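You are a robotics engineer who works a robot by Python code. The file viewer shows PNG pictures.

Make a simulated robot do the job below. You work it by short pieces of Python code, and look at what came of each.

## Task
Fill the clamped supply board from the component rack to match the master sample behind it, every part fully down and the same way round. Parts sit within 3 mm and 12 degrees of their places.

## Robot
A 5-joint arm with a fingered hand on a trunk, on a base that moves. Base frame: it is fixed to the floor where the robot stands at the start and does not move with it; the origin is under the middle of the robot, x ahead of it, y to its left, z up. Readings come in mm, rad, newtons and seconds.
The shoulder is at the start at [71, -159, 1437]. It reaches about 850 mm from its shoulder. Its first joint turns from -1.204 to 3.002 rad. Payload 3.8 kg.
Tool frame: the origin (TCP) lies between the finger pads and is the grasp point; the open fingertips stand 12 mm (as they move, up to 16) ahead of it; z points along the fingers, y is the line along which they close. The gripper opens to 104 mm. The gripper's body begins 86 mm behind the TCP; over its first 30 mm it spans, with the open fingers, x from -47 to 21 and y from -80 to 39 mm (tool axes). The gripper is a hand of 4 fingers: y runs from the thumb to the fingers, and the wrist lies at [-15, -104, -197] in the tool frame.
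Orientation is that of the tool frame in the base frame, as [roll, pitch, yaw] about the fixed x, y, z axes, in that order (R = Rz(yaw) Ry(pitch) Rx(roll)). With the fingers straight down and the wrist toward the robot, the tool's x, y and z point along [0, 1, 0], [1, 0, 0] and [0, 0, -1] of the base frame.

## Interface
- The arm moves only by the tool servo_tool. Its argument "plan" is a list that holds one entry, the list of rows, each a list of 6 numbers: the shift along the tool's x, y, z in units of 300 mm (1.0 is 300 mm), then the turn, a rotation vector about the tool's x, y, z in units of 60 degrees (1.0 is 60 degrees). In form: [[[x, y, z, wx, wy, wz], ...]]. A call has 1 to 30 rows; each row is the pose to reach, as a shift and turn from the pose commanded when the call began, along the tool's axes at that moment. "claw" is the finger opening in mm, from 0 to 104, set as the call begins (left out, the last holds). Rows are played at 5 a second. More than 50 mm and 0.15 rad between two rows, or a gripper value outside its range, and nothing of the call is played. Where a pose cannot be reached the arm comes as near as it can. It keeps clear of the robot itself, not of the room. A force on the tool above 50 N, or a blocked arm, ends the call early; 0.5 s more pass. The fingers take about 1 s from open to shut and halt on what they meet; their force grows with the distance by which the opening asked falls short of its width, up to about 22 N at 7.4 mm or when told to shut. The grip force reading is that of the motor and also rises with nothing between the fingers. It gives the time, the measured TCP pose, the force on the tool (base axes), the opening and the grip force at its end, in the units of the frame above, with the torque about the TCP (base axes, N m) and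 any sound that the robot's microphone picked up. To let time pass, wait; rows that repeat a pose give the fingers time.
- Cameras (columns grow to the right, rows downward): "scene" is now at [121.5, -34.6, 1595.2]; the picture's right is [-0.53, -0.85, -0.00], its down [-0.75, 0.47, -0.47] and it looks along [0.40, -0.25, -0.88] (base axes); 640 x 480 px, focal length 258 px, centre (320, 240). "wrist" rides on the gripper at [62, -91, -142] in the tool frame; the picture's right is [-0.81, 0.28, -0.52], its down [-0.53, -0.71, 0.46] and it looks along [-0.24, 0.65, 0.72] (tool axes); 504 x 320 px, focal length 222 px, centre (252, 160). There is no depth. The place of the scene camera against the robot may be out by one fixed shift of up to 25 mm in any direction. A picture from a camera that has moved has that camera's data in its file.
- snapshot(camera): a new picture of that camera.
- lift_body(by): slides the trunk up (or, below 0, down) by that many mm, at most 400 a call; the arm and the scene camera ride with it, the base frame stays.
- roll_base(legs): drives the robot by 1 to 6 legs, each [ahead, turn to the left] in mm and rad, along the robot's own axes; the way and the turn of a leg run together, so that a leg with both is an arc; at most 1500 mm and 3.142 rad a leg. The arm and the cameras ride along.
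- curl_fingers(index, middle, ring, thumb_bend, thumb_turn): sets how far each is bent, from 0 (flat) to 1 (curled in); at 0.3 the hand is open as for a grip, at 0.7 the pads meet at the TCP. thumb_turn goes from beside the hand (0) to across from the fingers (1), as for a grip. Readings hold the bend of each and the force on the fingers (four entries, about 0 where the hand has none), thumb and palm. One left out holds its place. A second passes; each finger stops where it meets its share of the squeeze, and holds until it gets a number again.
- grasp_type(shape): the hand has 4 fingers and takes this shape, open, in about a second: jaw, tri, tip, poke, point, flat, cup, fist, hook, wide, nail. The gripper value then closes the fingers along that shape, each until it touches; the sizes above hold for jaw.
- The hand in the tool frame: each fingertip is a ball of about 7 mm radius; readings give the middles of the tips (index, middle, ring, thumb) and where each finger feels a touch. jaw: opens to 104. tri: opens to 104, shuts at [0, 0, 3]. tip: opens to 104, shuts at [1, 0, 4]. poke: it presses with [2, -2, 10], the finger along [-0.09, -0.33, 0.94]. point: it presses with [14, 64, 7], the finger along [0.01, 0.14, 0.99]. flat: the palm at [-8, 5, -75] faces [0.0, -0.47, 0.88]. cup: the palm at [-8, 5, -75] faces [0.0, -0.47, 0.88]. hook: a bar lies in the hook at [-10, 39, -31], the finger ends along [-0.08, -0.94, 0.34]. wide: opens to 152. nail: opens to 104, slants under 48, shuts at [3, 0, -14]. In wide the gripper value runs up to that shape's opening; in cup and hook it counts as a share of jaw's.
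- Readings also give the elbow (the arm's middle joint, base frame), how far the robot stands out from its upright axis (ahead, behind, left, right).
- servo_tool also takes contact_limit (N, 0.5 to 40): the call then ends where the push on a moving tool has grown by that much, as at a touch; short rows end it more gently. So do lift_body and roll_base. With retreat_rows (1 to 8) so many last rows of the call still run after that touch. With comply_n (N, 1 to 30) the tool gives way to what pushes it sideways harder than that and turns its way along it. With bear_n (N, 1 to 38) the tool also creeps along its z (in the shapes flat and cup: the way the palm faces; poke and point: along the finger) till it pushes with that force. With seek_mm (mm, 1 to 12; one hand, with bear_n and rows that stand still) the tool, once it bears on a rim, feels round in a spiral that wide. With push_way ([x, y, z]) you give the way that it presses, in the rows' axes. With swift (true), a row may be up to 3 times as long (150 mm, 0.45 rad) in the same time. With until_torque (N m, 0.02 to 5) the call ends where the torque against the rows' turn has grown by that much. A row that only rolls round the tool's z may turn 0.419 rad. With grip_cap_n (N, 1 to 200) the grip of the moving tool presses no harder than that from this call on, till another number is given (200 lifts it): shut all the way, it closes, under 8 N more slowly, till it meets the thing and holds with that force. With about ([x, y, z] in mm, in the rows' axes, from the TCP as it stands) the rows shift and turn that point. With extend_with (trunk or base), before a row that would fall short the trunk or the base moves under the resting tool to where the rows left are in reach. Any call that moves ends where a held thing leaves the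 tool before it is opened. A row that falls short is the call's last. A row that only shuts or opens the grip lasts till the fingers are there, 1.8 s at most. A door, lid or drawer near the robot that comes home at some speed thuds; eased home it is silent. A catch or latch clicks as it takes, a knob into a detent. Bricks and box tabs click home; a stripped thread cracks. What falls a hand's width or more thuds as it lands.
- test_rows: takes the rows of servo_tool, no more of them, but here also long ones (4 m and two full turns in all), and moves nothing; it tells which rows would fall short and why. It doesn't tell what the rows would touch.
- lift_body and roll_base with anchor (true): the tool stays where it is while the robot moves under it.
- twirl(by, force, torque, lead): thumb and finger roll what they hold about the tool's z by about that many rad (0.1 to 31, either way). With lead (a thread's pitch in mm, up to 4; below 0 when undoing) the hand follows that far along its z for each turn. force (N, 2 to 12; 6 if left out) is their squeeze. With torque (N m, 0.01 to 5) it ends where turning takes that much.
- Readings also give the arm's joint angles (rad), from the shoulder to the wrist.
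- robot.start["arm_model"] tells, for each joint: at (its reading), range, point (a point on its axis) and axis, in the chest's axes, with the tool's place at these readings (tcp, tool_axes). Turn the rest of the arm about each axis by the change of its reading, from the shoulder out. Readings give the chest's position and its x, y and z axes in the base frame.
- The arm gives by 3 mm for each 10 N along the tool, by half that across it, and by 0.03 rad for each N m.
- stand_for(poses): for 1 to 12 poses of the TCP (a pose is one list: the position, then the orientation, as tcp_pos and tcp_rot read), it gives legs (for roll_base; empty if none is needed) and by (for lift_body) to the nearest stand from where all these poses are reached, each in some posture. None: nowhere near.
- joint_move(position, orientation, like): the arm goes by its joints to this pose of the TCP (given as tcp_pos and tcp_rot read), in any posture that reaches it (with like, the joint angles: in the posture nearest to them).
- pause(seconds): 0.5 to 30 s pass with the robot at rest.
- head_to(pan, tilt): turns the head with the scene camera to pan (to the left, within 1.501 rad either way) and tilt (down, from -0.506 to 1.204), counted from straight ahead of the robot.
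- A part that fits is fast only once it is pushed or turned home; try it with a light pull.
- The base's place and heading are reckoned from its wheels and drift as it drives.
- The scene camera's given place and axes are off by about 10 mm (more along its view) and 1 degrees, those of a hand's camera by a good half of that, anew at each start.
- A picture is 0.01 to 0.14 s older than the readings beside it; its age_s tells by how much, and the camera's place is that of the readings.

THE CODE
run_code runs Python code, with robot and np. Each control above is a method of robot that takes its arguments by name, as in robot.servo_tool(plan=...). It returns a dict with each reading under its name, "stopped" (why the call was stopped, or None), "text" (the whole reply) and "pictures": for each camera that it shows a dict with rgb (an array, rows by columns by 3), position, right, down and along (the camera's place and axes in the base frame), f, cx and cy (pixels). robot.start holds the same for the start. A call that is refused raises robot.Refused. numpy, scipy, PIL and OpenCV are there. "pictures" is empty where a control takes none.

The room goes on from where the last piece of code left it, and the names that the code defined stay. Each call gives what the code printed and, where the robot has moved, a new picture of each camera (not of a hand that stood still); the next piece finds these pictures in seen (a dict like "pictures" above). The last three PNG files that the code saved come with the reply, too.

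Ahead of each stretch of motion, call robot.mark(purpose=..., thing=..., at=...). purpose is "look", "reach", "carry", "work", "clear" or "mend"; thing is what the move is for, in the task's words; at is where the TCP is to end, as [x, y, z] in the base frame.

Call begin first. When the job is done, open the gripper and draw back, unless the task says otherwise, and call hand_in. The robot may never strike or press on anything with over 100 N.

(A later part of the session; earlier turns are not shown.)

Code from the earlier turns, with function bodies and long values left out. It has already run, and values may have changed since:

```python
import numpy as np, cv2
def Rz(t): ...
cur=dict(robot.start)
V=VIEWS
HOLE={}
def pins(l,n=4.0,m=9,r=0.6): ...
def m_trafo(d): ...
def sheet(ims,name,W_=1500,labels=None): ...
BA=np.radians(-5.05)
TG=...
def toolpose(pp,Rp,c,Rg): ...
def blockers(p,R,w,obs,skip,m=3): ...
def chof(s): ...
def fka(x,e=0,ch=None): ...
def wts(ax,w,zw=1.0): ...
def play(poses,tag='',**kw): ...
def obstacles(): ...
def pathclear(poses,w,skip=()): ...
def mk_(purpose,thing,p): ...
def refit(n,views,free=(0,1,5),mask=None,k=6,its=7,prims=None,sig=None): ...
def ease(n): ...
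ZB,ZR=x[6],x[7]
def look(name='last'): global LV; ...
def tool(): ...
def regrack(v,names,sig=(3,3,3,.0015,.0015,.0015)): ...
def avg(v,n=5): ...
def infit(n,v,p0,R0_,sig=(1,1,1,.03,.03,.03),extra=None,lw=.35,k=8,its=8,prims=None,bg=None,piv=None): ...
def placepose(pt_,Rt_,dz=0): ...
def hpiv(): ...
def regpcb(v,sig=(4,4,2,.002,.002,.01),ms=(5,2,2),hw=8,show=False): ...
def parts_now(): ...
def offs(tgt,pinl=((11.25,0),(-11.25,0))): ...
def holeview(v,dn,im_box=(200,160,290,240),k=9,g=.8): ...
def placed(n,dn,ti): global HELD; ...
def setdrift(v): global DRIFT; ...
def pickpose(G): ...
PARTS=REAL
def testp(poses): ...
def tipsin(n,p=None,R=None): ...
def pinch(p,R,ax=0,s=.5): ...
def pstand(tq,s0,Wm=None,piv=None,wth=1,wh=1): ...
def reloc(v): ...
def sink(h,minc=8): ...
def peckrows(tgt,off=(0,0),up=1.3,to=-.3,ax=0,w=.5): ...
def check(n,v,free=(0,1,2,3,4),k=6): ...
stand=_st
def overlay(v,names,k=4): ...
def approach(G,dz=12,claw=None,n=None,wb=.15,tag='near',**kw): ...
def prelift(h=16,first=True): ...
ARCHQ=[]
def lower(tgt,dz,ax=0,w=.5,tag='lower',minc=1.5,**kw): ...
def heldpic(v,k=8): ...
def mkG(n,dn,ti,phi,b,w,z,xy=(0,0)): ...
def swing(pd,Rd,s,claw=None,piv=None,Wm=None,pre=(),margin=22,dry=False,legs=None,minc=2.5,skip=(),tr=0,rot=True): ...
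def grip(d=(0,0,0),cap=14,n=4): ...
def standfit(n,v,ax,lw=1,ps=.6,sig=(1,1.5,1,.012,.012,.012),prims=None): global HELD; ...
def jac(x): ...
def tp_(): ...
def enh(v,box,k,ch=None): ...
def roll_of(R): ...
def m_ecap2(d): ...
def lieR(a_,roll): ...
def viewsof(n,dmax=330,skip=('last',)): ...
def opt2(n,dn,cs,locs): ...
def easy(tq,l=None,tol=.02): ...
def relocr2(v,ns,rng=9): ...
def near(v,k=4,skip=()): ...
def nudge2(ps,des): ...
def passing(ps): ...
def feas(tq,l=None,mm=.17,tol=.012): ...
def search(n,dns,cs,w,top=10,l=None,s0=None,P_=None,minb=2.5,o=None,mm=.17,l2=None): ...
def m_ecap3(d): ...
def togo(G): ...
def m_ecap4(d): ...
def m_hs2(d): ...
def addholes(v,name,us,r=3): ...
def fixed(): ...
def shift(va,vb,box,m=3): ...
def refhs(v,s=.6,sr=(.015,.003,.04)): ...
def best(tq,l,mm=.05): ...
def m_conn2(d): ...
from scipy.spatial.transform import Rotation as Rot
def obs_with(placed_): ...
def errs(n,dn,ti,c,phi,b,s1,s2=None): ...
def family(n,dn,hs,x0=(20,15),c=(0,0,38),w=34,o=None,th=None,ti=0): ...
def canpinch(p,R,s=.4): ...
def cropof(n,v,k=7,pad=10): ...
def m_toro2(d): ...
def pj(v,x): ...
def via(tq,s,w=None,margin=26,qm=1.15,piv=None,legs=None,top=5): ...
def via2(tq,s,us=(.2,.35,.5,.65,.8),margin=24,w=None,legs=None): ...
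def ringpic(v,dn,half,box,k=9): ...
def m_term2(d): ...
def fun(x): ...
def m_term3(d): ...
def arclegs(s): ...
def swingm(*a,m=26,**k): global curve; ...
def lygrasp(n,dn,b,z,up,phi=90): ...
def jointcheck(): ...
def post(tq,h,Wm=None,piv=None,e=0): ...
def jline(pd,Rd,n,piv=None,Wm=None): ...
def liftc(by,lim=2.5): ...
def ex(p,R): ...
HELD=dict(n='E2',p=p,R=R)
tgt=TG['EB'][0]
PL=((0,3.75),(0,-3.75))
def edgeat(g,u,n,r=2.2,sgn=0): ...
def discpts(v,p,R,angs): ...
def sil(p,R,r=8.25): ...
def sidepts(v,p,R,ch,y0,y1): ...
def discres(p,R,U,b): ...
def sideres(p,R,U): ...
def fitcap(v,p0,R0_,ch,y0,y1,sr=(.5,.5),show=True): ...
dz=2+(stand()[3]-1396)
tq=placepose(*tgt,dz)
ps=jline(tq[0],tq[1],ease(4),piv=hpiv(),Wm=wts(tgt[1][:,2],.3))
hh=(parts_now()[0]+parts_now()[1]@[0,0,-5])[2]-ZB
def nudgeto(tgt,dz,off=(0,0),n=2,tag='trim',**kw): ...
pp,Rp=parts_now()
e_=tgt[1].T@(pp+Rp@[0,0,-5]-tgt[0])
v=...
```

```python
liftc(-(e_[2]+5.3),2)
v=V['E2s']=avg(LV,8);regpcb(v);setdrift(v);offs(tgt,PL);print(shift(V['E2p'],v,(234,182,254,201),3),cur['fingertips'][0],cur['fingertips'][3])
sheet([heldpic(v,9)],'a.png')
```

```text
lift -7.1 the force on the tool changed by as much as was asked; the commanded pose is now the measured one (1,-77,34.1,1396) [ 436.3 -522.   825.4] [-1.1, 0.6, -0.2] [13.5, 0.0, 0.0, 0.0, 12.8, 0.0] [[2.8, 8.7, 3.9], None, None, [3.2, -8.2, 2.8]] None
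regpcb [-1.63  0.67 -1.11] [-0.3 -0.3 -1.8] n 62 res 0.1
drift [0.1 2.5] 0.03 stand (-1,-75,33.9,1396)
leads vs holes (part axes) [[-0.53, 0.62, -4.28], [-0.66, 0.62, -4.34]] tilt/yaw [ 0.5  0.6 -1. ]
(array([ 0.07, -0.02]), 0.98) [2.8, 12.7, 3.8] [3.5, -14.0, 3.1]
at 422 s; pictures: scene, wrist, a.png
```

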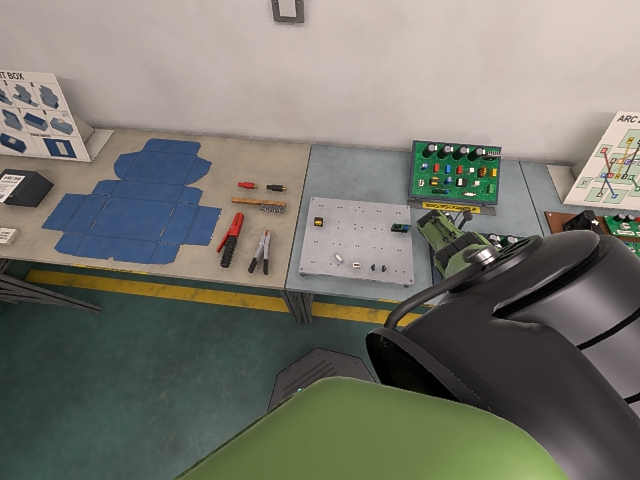

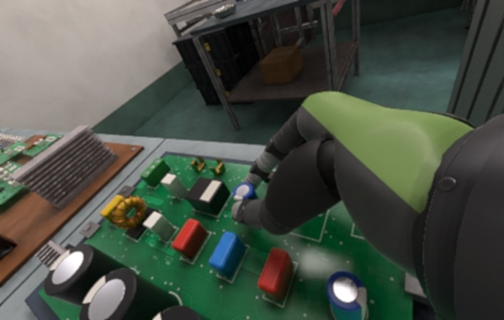

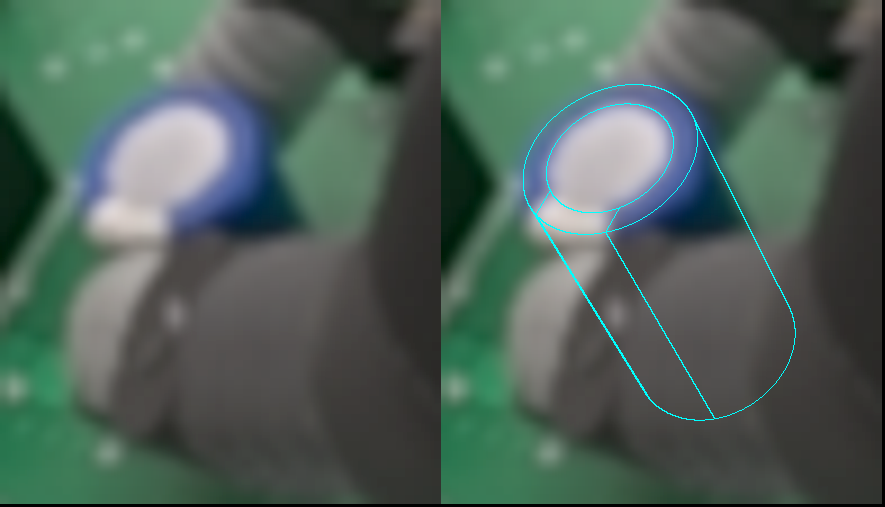

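```python
mk_('work','blue capacitor',tool()[0]-[0,0,1])
liftc(-2.8,4)
v=avg(LV,8);regpcb(v);setdrift(v);offs(tgt,PL);print(shift(V['E2p'],v,(234,182,254,201),3),cur['fingertips'][0],cur['fingertips'][3])
pt,Rt=tool();o=obstacles()
for w_ in(20,22,24,26):print(w_,blockers(pt+Rt@[3,0,0],Rt,w_,o,('E2',),10),blockers(pt+[0,0,4]+Rt@[3,0,0],Rt,w_,o,('E2',),10))
sheet([heldpic(v,9)],'a.png')
```

```text
lift -2.8 the force on the tool changed by as much as was asked; the commanded pose is now the measured one (-1,-75,33.9,1396) [ 433.1 -520.8  825.1] [0.4, 0.3, 2.1] [13.4, 0.1, 0.0, 0.1, 13.1, 0.0] [[3.1, 7.5, 4.9], None, None, [2.6, -9.4, 3.0]] None
regpcb [ 1.25 -0.13 -0.88] [-0.4 -0.5  0.7] n 60 res 0.12
drift [0.1 2.5] 0.03 stand (-1,-75,33.9,1396)
leads vs holes (part axes) [[-0.33, 0.72, -4.43], [-0.46, 0.72, -4.49]] tilt/yaw [ 0.5  0.6 -1. ]
(array([-0.22, -0.19]), 0.96) [2.8, 12.7, 3.8] [3.5, -14.0, 3.1]
20 {'socket': 8, 'FB': 6} {'FB': 9}
22 {'socket': 8, 'FB': 5} {'FB': 8}
24 {'socket': 8, 'FB': 5} {'FB': 8}
26 {'socket': 8, 'FB': 4} {'FB': 7}
at 423 s; pictures: scene, wrist, a.png
```

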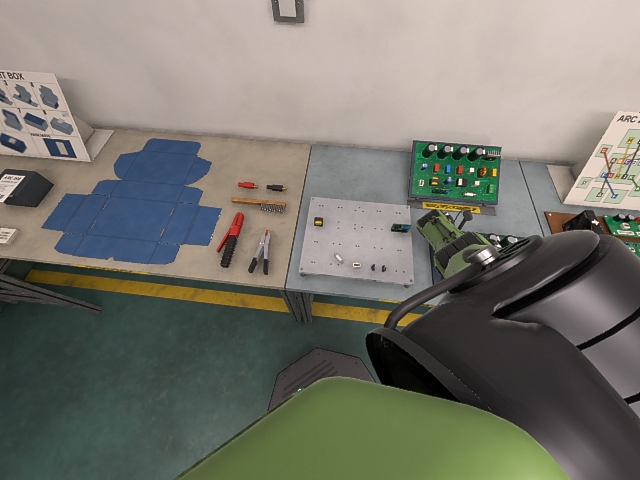

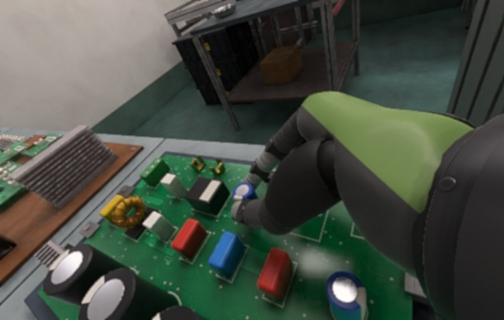

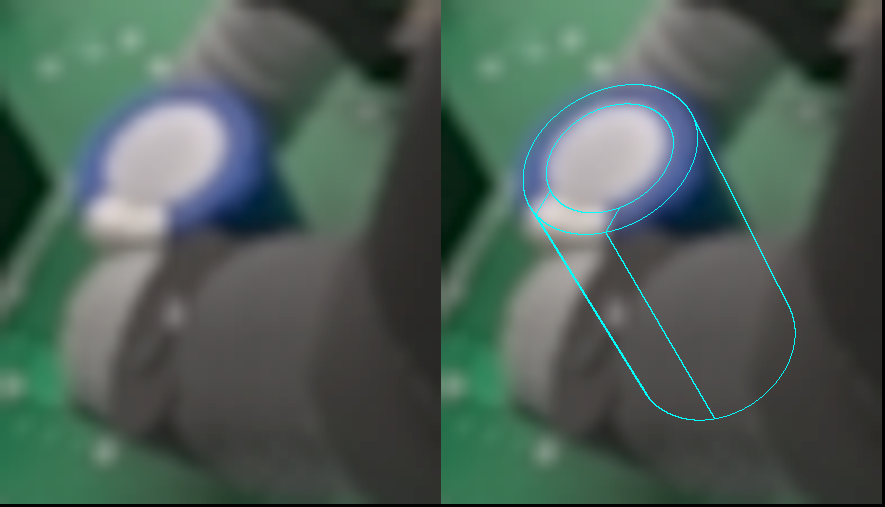

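```python
placed('E2','EB',0)
pt,Rt=tool();mk_('clear','blue capacitor',pt+[0,0,22]);ps=jline(pt+[0,0,22],Rt,np.array([1,2,8,22])/22,Wm=wts(Rt[:,1],.3));print(testp(ps),pathclear(ps[1:],25));play(ps,'release',claw=26)
v=V['E2c']=avg(LV,8);regpcb(v);ims=check('E2',v);setdrift(v);sheet(ims,'a.png');jointcheck()
L1=stand()[:2].copy()
for pl in([],['CN']):
    print('TR',pl);search('TR',['TR'],[((0,0,z),0,b) for z in(19,) for b in(-15,-10,-5,0,5,10,15,20,25)],26,4,o=obs_with(pl),minb=2)
for pl in([],['TR']):
    print('CN',pl);search('CN',['CN'],[((0,0,10.5),phi,b) for phi in(0,270) for b in(-15,-10,-5,0,5,10,15,20,25,30)],18,4,o=obs_with(pl),minb=2)
```

```text
jline q [ 0.07  0.63  0.67 -1.75 -2.69] left [-0.1  3.6 -0.2]
None {'E2': (3.2, 0), 'FB': (5.0, 0), 'socket': (7.0, 0)}
[release] t 424.4 rows 4 stop None tcp [ 433.3 -520.5  845.8] err [-1.1  0.4 -0.2] [ 0.2  0.1 -0. ] F [0.2, 0.5, 0.1] w 26.3 g 0.1 h 1395.5 {"joints allow a turn about the tool's z of": [0.0, 0.0]}
regpcb [ 1.88 -0.31 -0.58] [0.3 0.3 1.4] n 60 res 0.09
E2 refit [ 0.   -0.19 -0.14  1.33 -1.66] sd [0.27 0.24 0.34 0.59 0.64] rms 5.4
drift [2.2 2.6] 0.04 stand (1,-75,34.0,1396)
[ 0.08  0.63  0.66 -1.74 -2.69] fk-tool [-1.   0.7 -1.3] [ 0.   0.  -0.1] [-0.8, -77.4, 1395.5] [-849.0, 91.0] (array([ 0.08,  0.64,  0.66, -1.74, -2.69]), 0.0009331262750100109)
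TR []
6.4 TR ti0 phi0 b-15 z19 pick 33,1425 [ 0.05  0.24  1.4  -0.81  0.81] (47.7, 'table') place 32,1430 [-0.74  0.86  0.99  0.32  1.51] (3.8, 'RA')
9.2 TR ti0 phi0 b-10 z19 pick 34,1310 [ 0.07  0.31  1.8  -1.28  0.81] (47.8, 'table') place 33,1450 [-0.7   0.82  0.97  0.23  1.42] (3.9, 'RA')
10.2 TR ti0 phi0 b-5 z19 pick 50,1395 [-0.18  0.55  1.63 -1.08  1.19] (47.8, 'table') place 25,1395 [-0.81  1.01  1.38 -0.09  1.47] (3.9, 'RA')
10.8 TR ti0 phi0 b0 z19 pick 55,1395 [-0.23  0.62  1.65 -1.16  1.27] (47.8, 'table') place 24,1395 [-0.79  1.    1.44 -0.23  1.39] (3.8, 'RA')
TR ['CN']
6.4 TR ti0 phi0 b-15 z19 pick 33,1425 [ 0.05  0.24  1.4  -0.81  0.81] (47.7, 'table') place 32,1430 [-0.74  0.86  0.99  0.32  1.51] (3.8, 'RA')
9.2 TR ti0 phi0 b-10 z19 pick 34,1310 [ 0.07  0.31  1.8  -1.28  0.81] (47.8, 'table') place 33,1450 [-0.7   0.82  0.97  0.23  1.42] (3.9, 'RA')
10.2 TR ti0 phi0 b-5 z19 pick 50,1395 [-0.18  0.55  1.63 -1.08  1.19] (47.8, 'table') place 25,1395 [-0.81  1.01  1.38 -0.09  1.47] (3.9, 'RA')
10.8 TR ti0 phi0 b0 z19 pick 55,1395 [-0.23  0.62  1.65 -1.16  1.27] (47.8, 'table') place 24,1395 [-0.79  1.    1.44 -0.23  1.39] (3.8, 'RA')
CN []
9.9 CN ti0 phi270 b-15 z10 pick 30,1355 [-0.53  0.46  2.06 -0.9   1.06] (18.7, 'cradle') place 29,1400 [-0.53  0.7   1.6  -1.35  2.53] (2.9, 'pcb')
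10.4 CN ti0 phi0 b20 z10 pick 43,1325 [-0.98  1.15  2.08 -0.28  0.36] (10.5, 'cradle') place 15,1325 [-0.53  0.83  1.89 -0.99  0.81] (3.1, 'pcb')
10.5 CN ti0 phi0 b15 z10 pick 45,1335 [-1.    1.19  2.02 -0.2   0.47] (10.8, 'cradle') place 20,1335 [-0.72  0.99  1.86 -0.84  1.13] (3.1, 'pcb')
11.0 CN ti0 phi0 b10 z10 pick 56,1395 [-1.03  0.99  1.76  0.01  0.47] (11.0, 'cradle') place 21,1395 [-0.62  0.81  1.62 -0.61  1.02] (3.0, 'pcb')
CN ['TR']
10.4 CN ti0 phi0 b20 z10 pick 43,1325 [-0.98  1.15  2.08 -0.28  0.36] (10.5, 'cradle') place 15,1325 [-0.53  0.83  1.89 -0.99  0.81] (3.1, 'pcb')
10.5 CN ti0 phi0 b15 z10 pick 45,1335 [-1.    1.19  2.02 -0.2   0.47] (10.8, 'cradle') place 20,1335 [-0.72  0.99  1.86 -0.84  1.13] (3.1, 'pcb')
11.0 CN ti0 phi0 b10 z10 pick 56,1395 [-1.03  0.99  1.76  0.01  0.47] (11.0, 'cradle') place 21,1395 [-0.62  0.81  1.62 -0.61  1.02] (3.0, 'pcb')
11.8 CN ti0 phi0 b25 z10 pick 44,1350 [-0.91  0.94  2.01 -0.27  0.12] (10.2, 'cradle') place 17,1275 [-0.64  1.02  2.06 -1.17  0.98] (3.1, 'pcb')
at 424 s; pictures: scene, wrist, a.png
```

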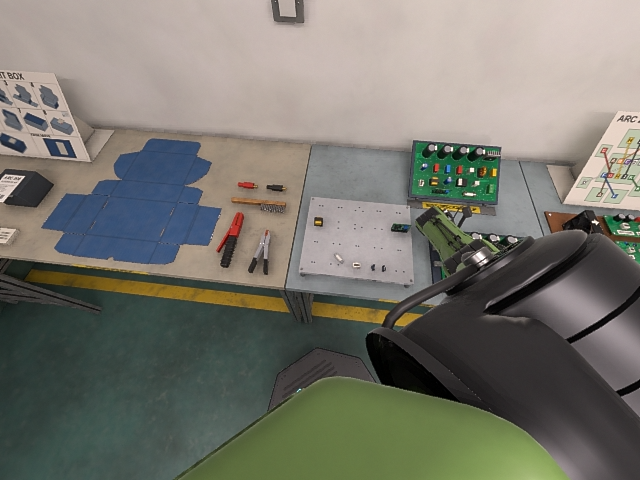

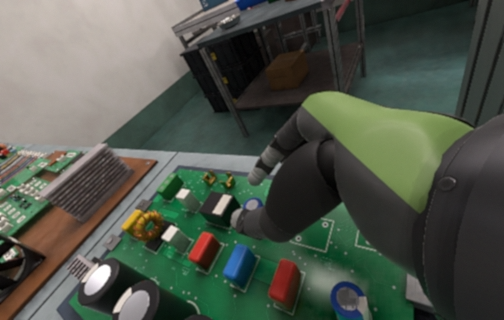

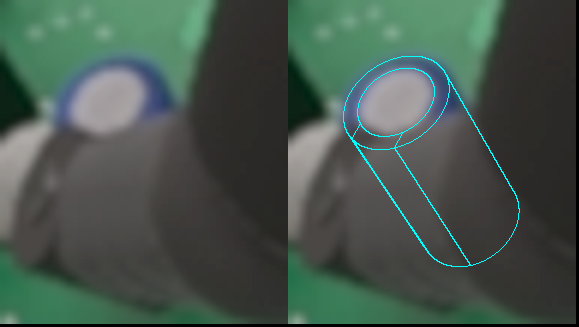

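```python
print(HOLE['TR'],Rz(-BA)[:2,:2]@(HOLE['TR'][0]-TG['TR'][0][0][:2]))
p,R,ims=refit('TR',[V[k] for k in('CBd','CAd','TOd','TOh')],free=(0,1,5),k=4);print(p,Rot.from_matrix(R).as_euler('xyz',degrees=True));sheet(ims,'a.png')
PARTS['TR'].update(p=np.r_[p[:2],ZR],R=Rz(np.radians(-5)))
c=np.array([0,0,16.5]);o=obstacles()
for h in range(1400,1471,10):
    s_=stand();s_[3]=h;row=[]
    for b in(-20,-17,-14,-11):
        e_=errs('TR','TR',0,c,0,b,s_);row.append(f'{b}: {np.degrees(e_[0][1]):5.1f} {np.degrees(e_[1][1]):5.1f}')
    print(h,' | '.join(row),e_[0][0],e_[1][0])
for b in(-20,-15,-10):
    G=mkG('TR','TR',0,0,b,26,16.5);tq=toolpose(*TG['TR'][0],G['c'],G['Rg']);print(b,blockers(*tq,24,o,('TR',),10),blockers(*tq,32,o,('TR',),10))
```

```text
[[ 443.11 -490.96]
 [ 426.71 -471.37]] [ 9.03 -9.03]
TR refit [-0.02 -0.1  -0.14] sd [0.01 0.02 0.09] rms 5.5
[586.73 -27.51 826.14] [-0.29  0.39 -5.08]
1400 -20:   3.8  -5.6 | -17:   1.6  -6.8 | -14:  -0.7  -7.8 | -11:  -3.3  -8.6 [ 0.04  0.24  1.5  -0.94  0.79] [-0.95  0.96  1.2   0.15  1.64]
1410 -20:   3.5  -3.4 | -17:   1.3  -4.7 | -14:  -1.0  -5.8 | -11:  -3.6  -6.7 [ 0.05  0.24  1.46 -0.91  0.79] [-0.9   0.93  1.15  0.17  1.6 ]
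1420 -20:   3.2  -1.3 | -17:   1.0  -2.8 | -14:  -1.3  -4.0 | -11:  -3.8  -4.9 [ 0.05  0.23  1.42 -0.87  0.78] [-0.85  0.9   1.1   0.2   1.55]
1430 -20:   2.9   0.8 | -17:   0.7  -0.9 | -14:  -1.6  -2.2 | -11:  -4.1  -3.3 [ 0.06  0.22  1.38 -0.83  0.78] [-0.79  0.86  1.05  0.22  1.51]
1440 -20:   2.6   2.9 | -17:   0.4   1.0 | -14:  -1.9  -0.5 | -11:  -4.4  -1.7 [ 0.07  0.22  1.33 -0.8   0.77] [-0.74  0.83  0.99  0.25  1.47]
1450 -20:   2.3   5.1 | -17:   0.2   2.9 | -14:  -2.2   1.2 | -11:  -4.6  -0.2 [ 0.08  0.21  1.29 -0.76  0.77] [-0.69  0.81  0.92  0.28  1.43]
1460 -20:   2.1   7.6 | -17:  -0.1   4.9 | -14:  -2.4   2.8 | -11:  -4.9   1.2 [ 0.09  0.21  1.24 -0.72  0.76] [-0.64  0.78  0.85  0.31  1.39]
1470 -20:   1.9  11.5 | -17:  -0.3   7.1 | -14:  -2.6   4.6 | -11:  -5.1   2.7 [ 0.1   0.2   1.18 -0.68  0.76] [-0.58  0.75  0.77  0.35  1.35]
-20 {'pcb': 9, 'socket': 5, 'FB': 9, 'RA': 6, 'E2': 1} {'pcb': 9, 'socket': 3, 'FB': 9, 'RA': 3, 'E2': 1}
-15 {'pcb': 9, 'socket': 5, 'RA': 6, 'E2': 5} {'pcb': 9, 'socket': 3, 'RA': 3, 'E2': 5}
-10 {'pcb': 9, 'socket': 5, 'RA': 6, 'E2': 8} {'pcb': 9, 'socket': 3, 'RA': 3, 'E2': 8}
at 424 s; pictures: a.png
```

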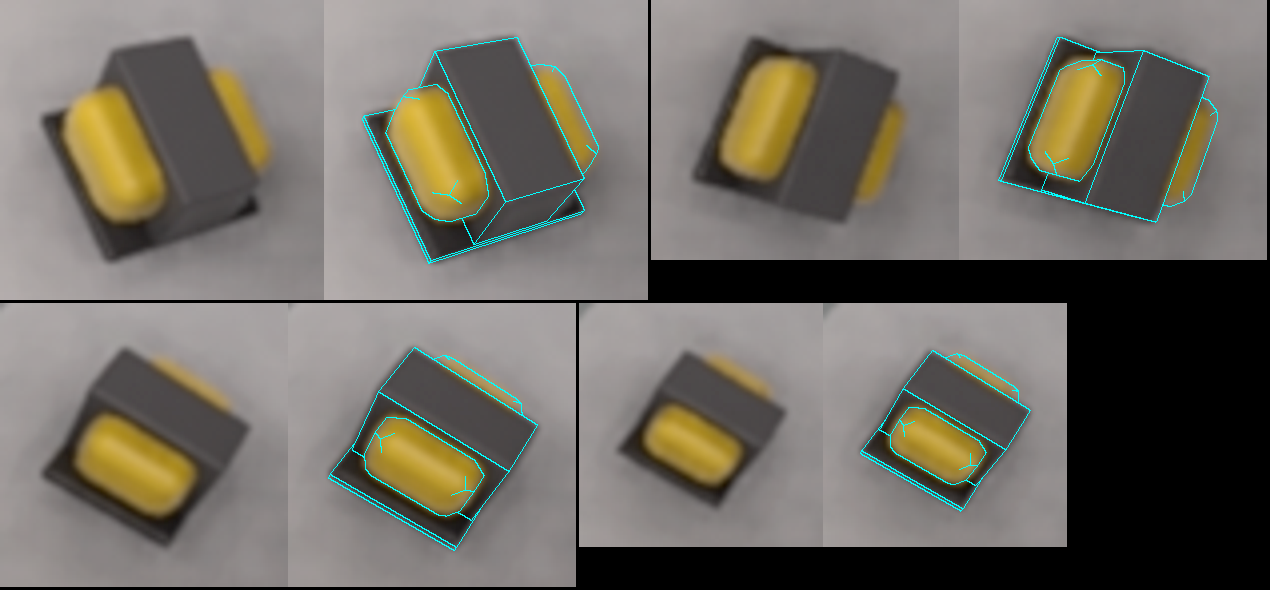

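```python
family('TR','TR',range(1428,1470,6),x0=(0,-16),c=(0,0,17),w=24)
for phi,b in((0,-16.3),(4,-13),(7,-11)):
    G=mkG('TR','TR',0,phi,b,26,17);tq=toolpose(*TG['TR'][0],G['c'],G['Rg']);print(phi,b,blockers(*tq,24,o,('TR',),10),blockers(*tq,32,o,('TR',),10))
```

```text
1428 [16.5 -2.4] 0.901 [ 0.09  0.24  1.37 -0.85  0.46] [-0.8   0.89  1.07  0.26  1.22] (9.5, 'rack', 12) (4.0, 'socket', 12)
1434 [ 7.8 -8.9] 0.0 [ 0.07  0.24  1.35 -0.8   0.66] [-0.76  0.86  0.99  0.31  1.37] (9.4, 'rack', 12) (3.4, 'RA', 1)
1440 [ -4.4 -21.5] 0.165 [ 0.02  0.26  1.33 -0.66  0.97] [-0.65  0.8   0.78  0.5   1.58] (9.4, 'rack', 12) (0.7, 'E2', 36)
1446 [ -4.5 -20.8] 2.619 [ 0.03  0.25  1.31 -0.65  0.96] [-0.63  0.78  0.75  0.5   1.56] (9.4, 'rack', 12) (1.1, 'E2', 36)
1452 [ -4.5 -19.9] 7.891 [ 0.04  0.24  1.28 -0.64  0.94] [-0.6   0.77  0.73  0.49  1.53] (9.4, 'rack', 12) (1.7, 'E2', 36)
1458 [ -4.2 -18.9] 15.849 [ 0.05  0.23  1.25 -0.63  0.92] [-0.58  0.76  0.7   0.49  1.5 ] (9.4, 'rack', 12) (2.4, 'E2', 36)
1464 [ -3.8 -17.7] 26.374 [ 0.06  0.22  1.22 -0.63  0.9 ] [-0.55  0.75  0.68  0.48  1.47] (9.4, 'rack', 12) (3.2, 'E2', 36)
0 -16.3 {'pcb': 9, 'socket': 6, 'RA': 6, 'E2': 4} {'pcb': 9, 'socket': 3, 'RA': 3, 'E2': 4}
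4 -13 {'pcb': 9, 'socket': 6, 'RA': 6, 'E2': 7} {'pcb': 9, 'socket': 4, 'RA': 3, 'E2': 7}
7 -11 {'pcb': 9, 'socket': 6, 'RA': 7, 'E2': 9} {'pcb': 9, 'socket': 4, 'RA': 3, 'E2': 9}
at 424 s; pictures: none, as the robot has not moved
```

```python
def m_trafo2(d):return m_trafo(d)+pins([(9,-9),(-9,9)])
PARTS['TR']['mk']=m_trafo2
G=mkG('TR','TR',0,3,-13.6,26,17);tp=pickpose(G);s=stand();s[3]=1435
swingm(tp[0]+[0,0,36],tp[1],s,claw=39,rot=False,dry=True,m=32);print(np.array(ARCHQ)[::6]);ch=chof(s);print([fka(x,0,ch)[0].round() for x in ARCHQ[::6]])
```

```text
swing raise 0 q [ 0.03  0.27  1.51 -0.89  0.8 ] sweep {'TR': (26.5, 0), 'rack': (45.1, 0), 'table': (81.2, 0)} path {'TR': (26.5, 57), 'rack': (31.4, 20), 'KD': (34.6, 31)} rows 30
[[ 0.08  0.64  0.66 -1.74 -2.69]
 [ 0.08  0.61  0.81 -1.75 -2.34]
 [ 0.06  0.57  0.97 -1.78 -1.98]
 [ 0.04  0.53  1.13 -1.81 -1.63]
 [ 0.02  0.49  1.28 -1.79 -1.28]
 [ 0.01  0.45  1.41 -1.73 -0.93]
 [ 0.01  0.41  1.51 -1.61 -0.58]
 [ 0.01  0.38  1.57 -1.44 -0.22]
 [ 0.02  0.35  1.59 -1.24  0.13]
 [ 0.03  0.31  1.56 -1.04  0.49]]
[array([ 435., -521.,  885.]), array([ 465., -483.,  889.]), array([ 476., -439.,  894.]), array([ 477., -393.,  897.]), array([ 478., -345.,  897.]), array([ 486., -295.,  893.]), array([ 504., -240.,  888.]), array([ 532., -180.,  886.]), array([ 562., -119.,  890.]), array([584., -64., 892.])]
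at 424 s; pictures: none, as the robot has not moved
```

```python
mk_('reach','transformer',tp[0])
swingm(tp[0]+[0,0,36],tp[1],s,claw=39,rot=False,m=32)
v=V['TRh']=avg(LV,5);print(near(v));relocr2(v,near(v))
sheet(overlay(v,['TR'],7),'a.png');print(togo(G));jointcheck()
```

```text
swing raise 0 q [ 0.03  0.27  1.51 -0.89  0.8 ] sweep {'TR': (26.5, 0), 'rack': (45.1, 0), 'table': (81.2, 0)} path {'TR': (26.5, 57), 'rack': (31.4, 20), 'KD': (34.6, 31)} rows 30
lift 39.5 None stand (1,-76,34.0,1435) tcp [ 436.5 -521.2  884.7]
nudge ['-5/4', '0/4', '0/5', '0/5', '0/5', '5/6']
[swing] t 431.9 rows 30 stop None tcp [586.8 -27.4 884.2] err [0.4 1.2 1.8] [ 0.2 -0.2 -0.3] F [-0.8, -0.5, 0.5] w 36.9 g 0.0 h 1434.4 {"joints allow a turn about the tool's z of": [0.0, 0.0]}
[]
coarse 4.0 [-1.  -0.5] 0.0
drift [0.5 1.8] 0.02 stand (0,-76,33.9,1434)
reg [ 0.07 -0.87 -1.13] [ 0.09  0.16 -1.27] rms 9.2 {'h9a': [0.1, 0.0], 'h9b': [-0.0, -0.0], 'h9c': [-0.0, 0.1], 'hAa': [-0.0, -0.0]}
drift [0.6 1.5] -0.05 stand (-0,-76,33.9,1434)
[  0.23   0.01 -36.72]
[ 0.02  0.27  1.52 -0.9   0.8 ] fk-tool [-1.5 -1.6  1.4] [-0.  -0.1 -0. ] [-0.5, -78.0, 1434.4] [-888.0, 52.0] (array([ 0.03,  0.27,  1.51, -0.89,  0.8 ]), 0.0005088155819202545)
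at 432 s; pictures: scene, wrist, a.png
```

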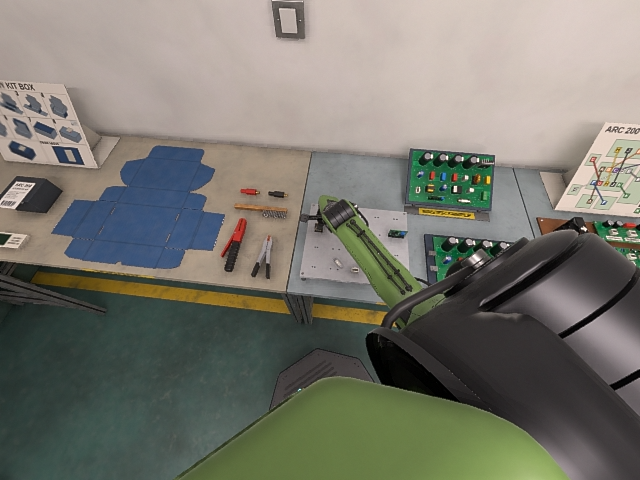

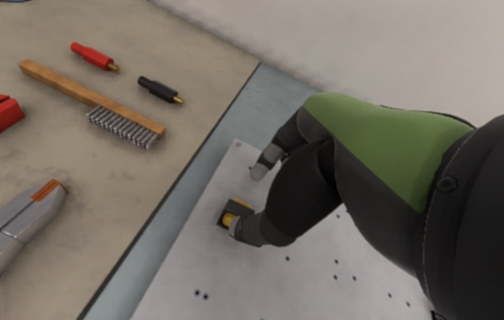

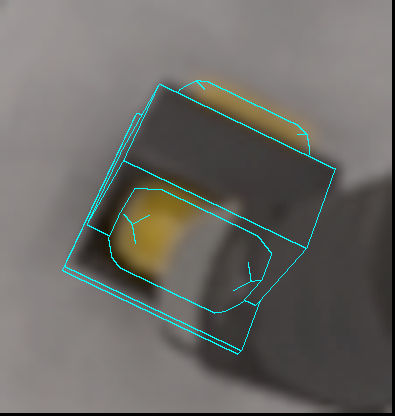

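```python
regrack(v,['TR'],sig=(2,2,1,.003,.003,.004));setdrift(v)
approach(G,dz=.5,n=5,wb=.3)
v=V['TRd']=avg(LV,6);regrack(v,['TR'],sig=(2,2,1,.003,.003,.004));setdrift(v);print(togo(G));tipsin('TR')
p,R,ims=refit('TR',[v],free=(0,1),k=7);sheet(ims,'a.png')
```

```text
reg [-1.37  0.93  0.22] [-2.98 -1.75  3.73] rms 4.5 {'h9a': [-0.0, 0.1], 'h9b': [-0.1, 0.1], 'h9c': [0.1, 0.1], 'hAa': [-0.2, -0.3]}
drift [-0.8  0.6] 0.16 stand (-1,-77,34.1,1434)
left over [-0.  -0.5  0. ] {'TR': (4.7, 4), 'rack': (9.9, 4), 'table': (46.0, 4)}
[near] t 433.2 rows 5 stop None tcp [586.6 -28.5 848.2] err [0.2 0.1 1.3] [ 0.1 -0.1 -0. ] F [0.5, 0.9, -0.3] w 36.9 g 0.1 h 1434.4 {"joints allow a turn about the tool's z of": [0.0, 0.0]}
reg [ 1.66 -0.04 -0.16] [-0.22 -1.06  6.21] rms 5.2 {'h9a': [0.0, 0.1], 'h9b': [0.1, 0.2], 'h9c': [0.1, 0.0]}
drift [ 0.2 -2.7] 0.51 stand (1,-81,34.4,1434)
[-2.53 -0.87 -1.77]
tips in part [[29.2, 2.0, 18.6], [-24.0, -1.3, 18.9]] above rack [np.float64(18.6), np.float64(18.9)] [0.0, 0.0, 0.0, 0.0, 0.0, 0.0]
TR refit [0.04 0.01] sd [0.07 0.08] rms 5.3
at 433 s; pictures: scene, wrist, a.png
```

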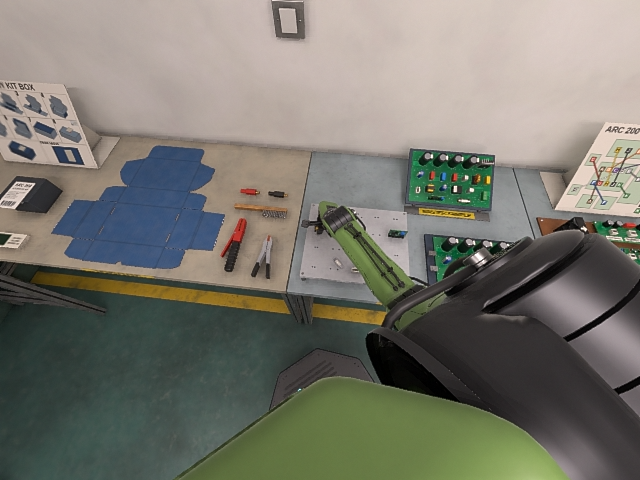

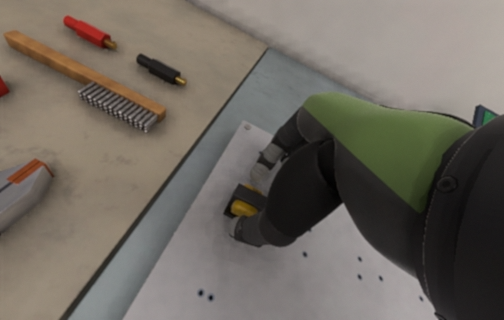

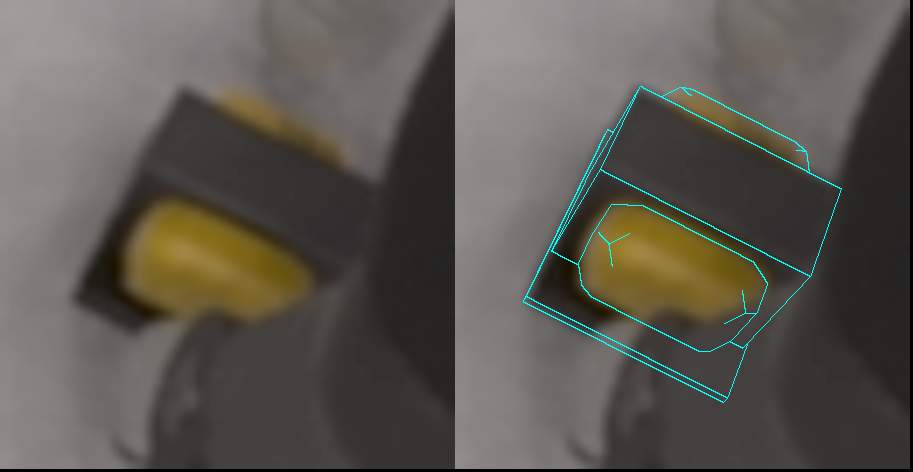

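```python
d=togo(G)*.9
grip(d=d,n=6)
v=V['TRg']=avg(LV,6);regrack(v,[],sig=(1.5,1.5,.7,.002,.002,.003));setdrift(v);tipsin('TR')
im=standfit('TR',v,0,sig=(1.5,1.5,1,.012,.012,.02))
print(tp_());sheet([im],'a.png')
tgt=TG['TR'][0];tq=placepose(*tgt,3);PL=((9,-9),(-9,9))
s=pstand(tq,(np.degrees(stand()[2]),stand()[3]),piv=hpiv(),wth=300,wh=300)
th=placepose(*tgt,18)
swing(th[0],th[1],stand(),piv=hpiv(),pre=prelift(18),rot=False,dry=True);print(np.array(ARCHQ)[::8])
```

```text
[close] t 434.9 rows 6 stop None tcp [583.7 -29.5 846. ] err [-2.7 -0.7 -0.5] [0.  0.1 0.2] F [0.4, 0.0, 0.0] w 22.3 g 14.6 h 1434.4 {'mean force': [0.13, 0.27, 0.15], 'touch': [[0.9, 12.9, 4.3], None, None, [0.2, -13.1, 2.7]], "joints allow a turn about the tool's z of": [0.0, 0.0]}
[12.9, 0.1, 0.0, 0.1, 13.0, 0.0] [[1.6, 16.3, 3.5], [0.2, -18.1, 3.6]]
reg [ 1.69  0.21 -0.02] [ 0.24 -0.79 -2.15] rms 16.1 {'h9a': [-0.1, -0.0], 'h9b': [0.1, 0.1], 'h9c': [0.0, -0.1]}
drift [ 1.8 -1.6] 0.38 stand (2,-79,34.3,1434)
tips in part [[16.2, 1.3, 16.9], [-18.1, -2.0, 16.5]] above rack [np.float64(16.9), np.float64(16.5)] [12.9, 0.1, 0.0, 0.1, 13.0, 0.0]
TR infit [-0.77 -0.38 -0.18  0.   -0.49 -0.85] sd [0.13 0.17 0.22 0.53 0.44 0.46] rms 5.3
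height, pinch [-0.01 -0.79]
tips in part [[16.6, 1.9, 16.9], [-17.7, -1.0, 16.5]] above rack [np.float64(16.9), np.float64(16.5)] [12.9, 0.1, 0.0, 0.1, 13.0, 0.0]
[array([16.7,  1.9, 16.9]), array([-17.6,  -1. ,  16.5])]
stand (2,-79,34.2,1435) [-0.74  0.84  0.94  0.36  1.48] [0.2 0.3 0.2]
swing raise 0 q [-0.81  0.9   1.01  0.35  1.55] sweep {'pcb': (12.6, 0), 'RA': (14.3, 0), 'socket': (19.5, 0)} path {'pcb': (12.5, 57), 'RA': (14.3, 57), 'socket': (18.2, 56)} rows 18
[[ 0.04  0.26  1.44 -0.84  0.78]
 [-0.13  0.43  1.54 -0.67  0.88]
 [-0.26  0.64  1.53 -0.56  0.97]
 [-0.4   0.82  1.49 -0.43  1.07]
 [-0.56  0.95  1.43 -0.24  1.18]
 [-0.72  1.    1.37  0.01  1.3 ]
 [-0.84  0.98  1.28  0.25  1.42]
 [-0.85  0.92  1.11  0.37  1.52]]
at 435 s; pictures: scene, wrist, a.png
```

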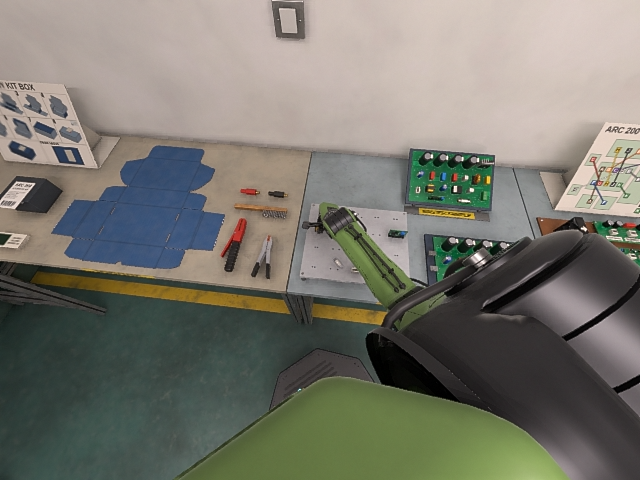

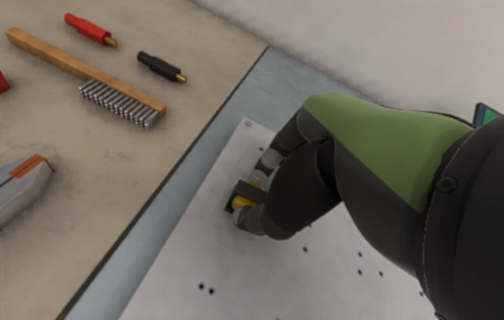

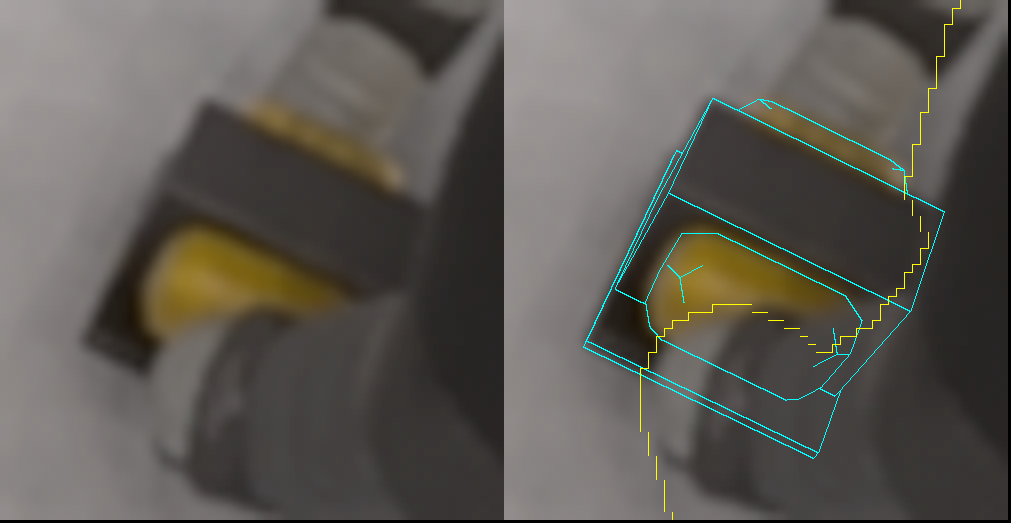

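```python
mk_('carry','transformer',placepose(*tgt,0)[0])
th=placepose(*tgt,16)
swing(th[0],th[1],stand(),piv=hpiv(),pre=prelift(18),rot=False)
v=V['TRp0']=avg(LV,6);reloc(v);offs(tgt,PL);print(cur['finger forces'],cur['fingertips'][0],cur['fingertips'][3],shift(V['TRg'],v,(232,184,258,206),3))
p,R,im=infit('TR',v,HELD['p'],HELD['R'],sig=(.6,.6,.6,.02,.03,.02),lw=1,extra=lambda p,R:pinch(p,R,0,.6))
sheet([im,holeview(v,'TR',(195,165,285,255),7)],'a.png')
```

```text
swing raise 0 q [-0.8   0.89  1.    0.35  1.54] sweep {'pcb': (10.6, 0), 'RA': (13.1, 0), 'socket': (18.3, 0)} path {'pcb': (10.5, 57), 'RA': (13.1, 57), 'socket': (17.0, 56)} rows 17
nudge ['0/5', '-10/3', '5/4']
[swing] t 438.9 rows 17 stop None tcp [ 432.6 -482.2  839.3] err [-2.3  0.5  3.3] [0.3 0.3 0.2] F [-0.2, -0.1, 0.3] w 22.2 g 14.1 h 1434.7 {'touch': [[1.2, 13.4, 4.3], None, None, [0.1, -13.3, 2.9]], "joints allow a turn about the tool's z of": [0.0, 0.0]}
regpcb [-3.17  0.15 -0.14] [ 0.   0.3 -3.1] n 71 res 0.06
drift [-0.5 -0.8] 0.25 stand (-1,-79,34.2,1435)
leads vs holes (part axes) [[-5.74, 0.18, 13.58], [-6.01, -0.13, 14.71]] tilt/yaw [0.9 2.6 1. ]
[12.9, 0.1, 0.0, 0.0, 12.8, 0.0] [1.6, 16.3, 3.5] [0.2, -18.1, 3.6] (array([0.29, 0.14]), 0.92)
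TR infit [-0.5  -0.1  -0.26 -1.47  0.38  0.63] sd [0.11 0.12 0.16 0.56 0.53 0.41] rms 6.6
at 439 s; pictures: scene, wrist, a.png
```

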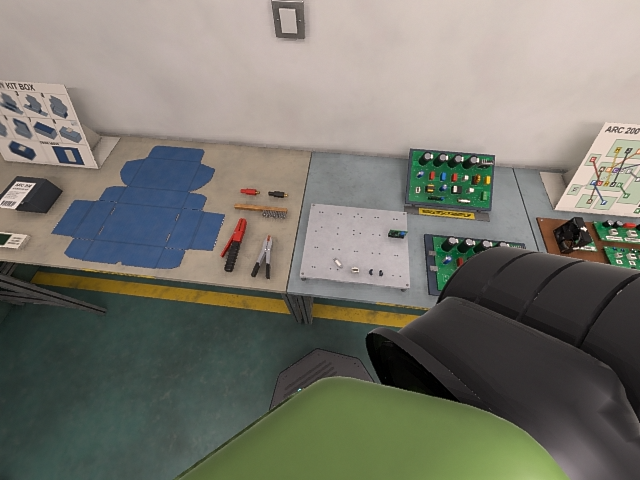

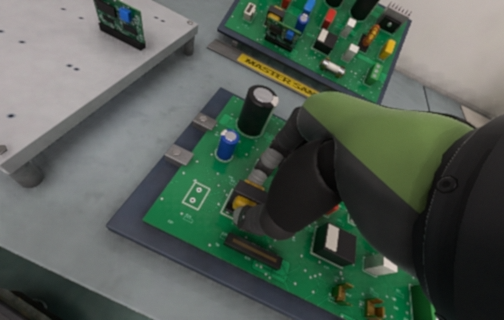

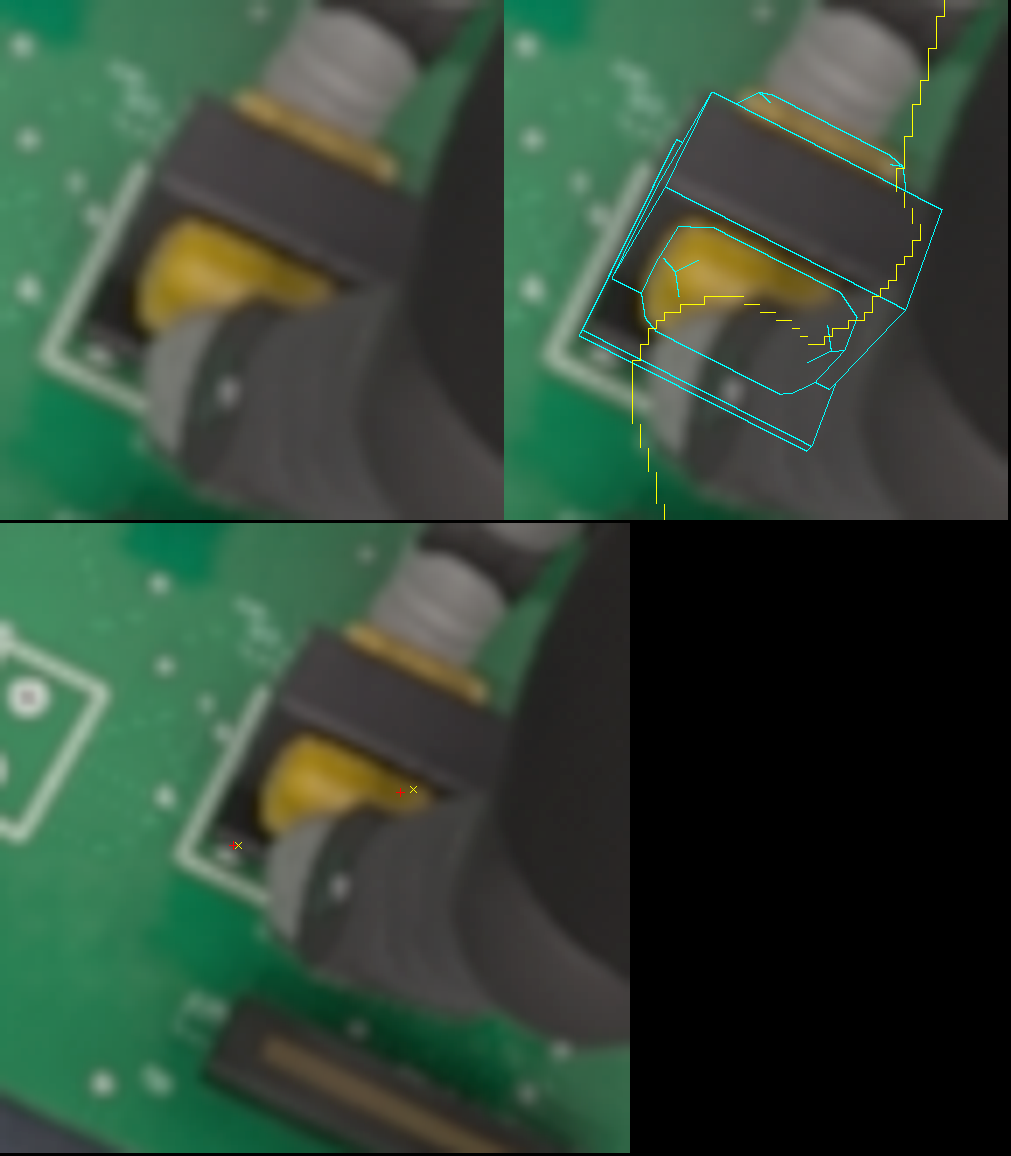

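```python
HELD['p']=HELD['p']+[-.3,-.05,-.05]
lower(tgt,8.5,ax=0,w=.8)
v=V['TRp']=avg(LV,6);d=regpcb(v);setdrift(v);offs(tgt,PL);print(shift(V['TRp0'],v,(232,184,258,206),3))
sheet([ringpic(v,'TR',(12.9,13.5),(205,165,285,245))],'a.png')
```

```text
residual turn [0.4 0.8 0.2]
{'pcb': (3.3, 2), 'RA': (11.4, 2), 'socket': (13.1, 2)}
[lower] t 439.9 rows 3 stop None tcp [ 435.9 -482.6  826. ] err [ 1.5 -0.3 -2.5] [-0.3 -0.1 -0.2] F [0.1, -0.1, -0.4] w 22.2 g 13.6 h 1434.7 {'touch': [[1.6, 13.0, 4.6], None, None, [-0.2, -13.2, 3.3]], "joints allow a turn about the tool's z of": [0.0, 0.0]}
regpcb [0.42 1.09 0.63] [-0.  -0.1 -0.3] n 88 res 0.07
drift [0.3 0.6] 0.16 stand (0,-78,34.1,1435)
leads vs holes (part axes) [[1.96, 0.76, 1.52], [1.97, 0.77, 1.74]] tilt/yaw [ 0.1  0.6 -0. ]
(array([0.09, 0.06]), 0.96)
at 440 s; pictures: scene, wrist, a.png
```

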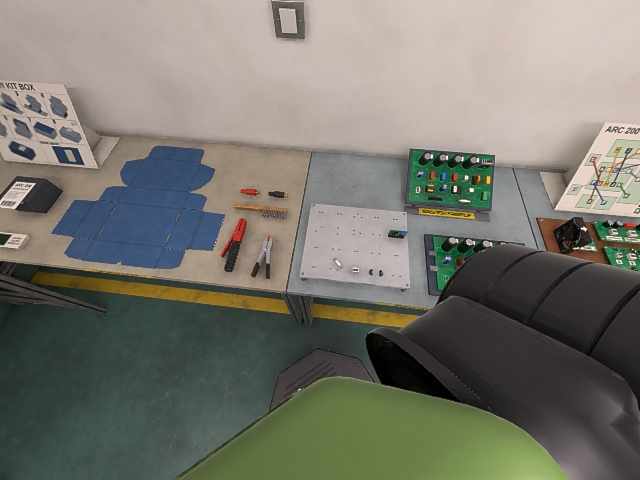

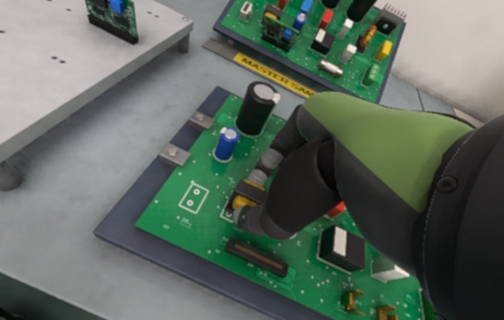

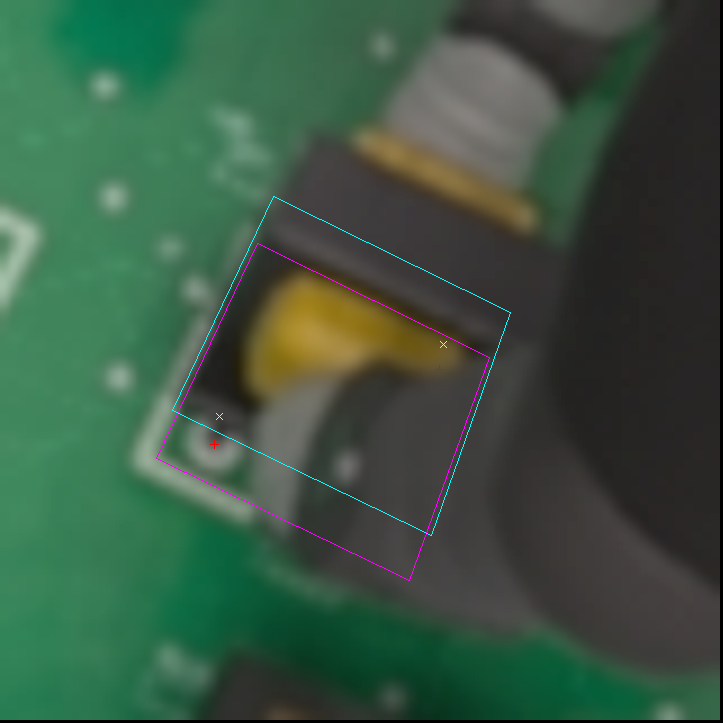

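```python
r=play(peckrows(tgt,(.25,.1),up=1.7,ax=0,w=.8),'peck',contact_limit=2.5)
v=V['TRs']=avg(LV,4);d=regpcb(v);setdrift(v);offs(tgt,PL);print(r.get('heard'),cur['contact_force'],cur['finger forces'],shift(V['TRp'],v,(232,184,258,206),3))
sheet([ringpic(v,'TR',(12.9,13.5),(205,165,285,245))],'a.png')
```

```text
residual turn [-0.1 -0.2 -0. ]
[peck] t 441.5 rows 5 stop None tcp [ 434.2 -483.4  820.5] err [-0.  -1.4  0.8] [ 0.1 -0.2  0. ] F [-0.1, 0.5, 0.5] w 22.2 g 14.4 h 1434.7 {'touch': [[1.4, 13.4, 3.9], None, None, [-0.2, -13.2, 3.3]], "joints allow a turn about the tool's z of": [0.0, 0.0]}
regpcb [ 0.32  0.74 -0.22] [-0.3  0.3  1.3] n 93 res 0.07
drift [-0.4  0.9] 0.22 stand (-1,-77,34.1,1435)
leads vs holes (part axes) [[0.67, -0.45, -4.65], [0.65, -0.46, -4.77]] tilt/yaw [-0.  -0.3  0.1]
None [-0.1, 0.5, 0.5] [12.9, 0.1, 0.0, 0.0, 12.9, 0.0] (array([ 0.02, -0.17]), 0.92)
at 441 s; pictures: scene, wrist, a.png
```

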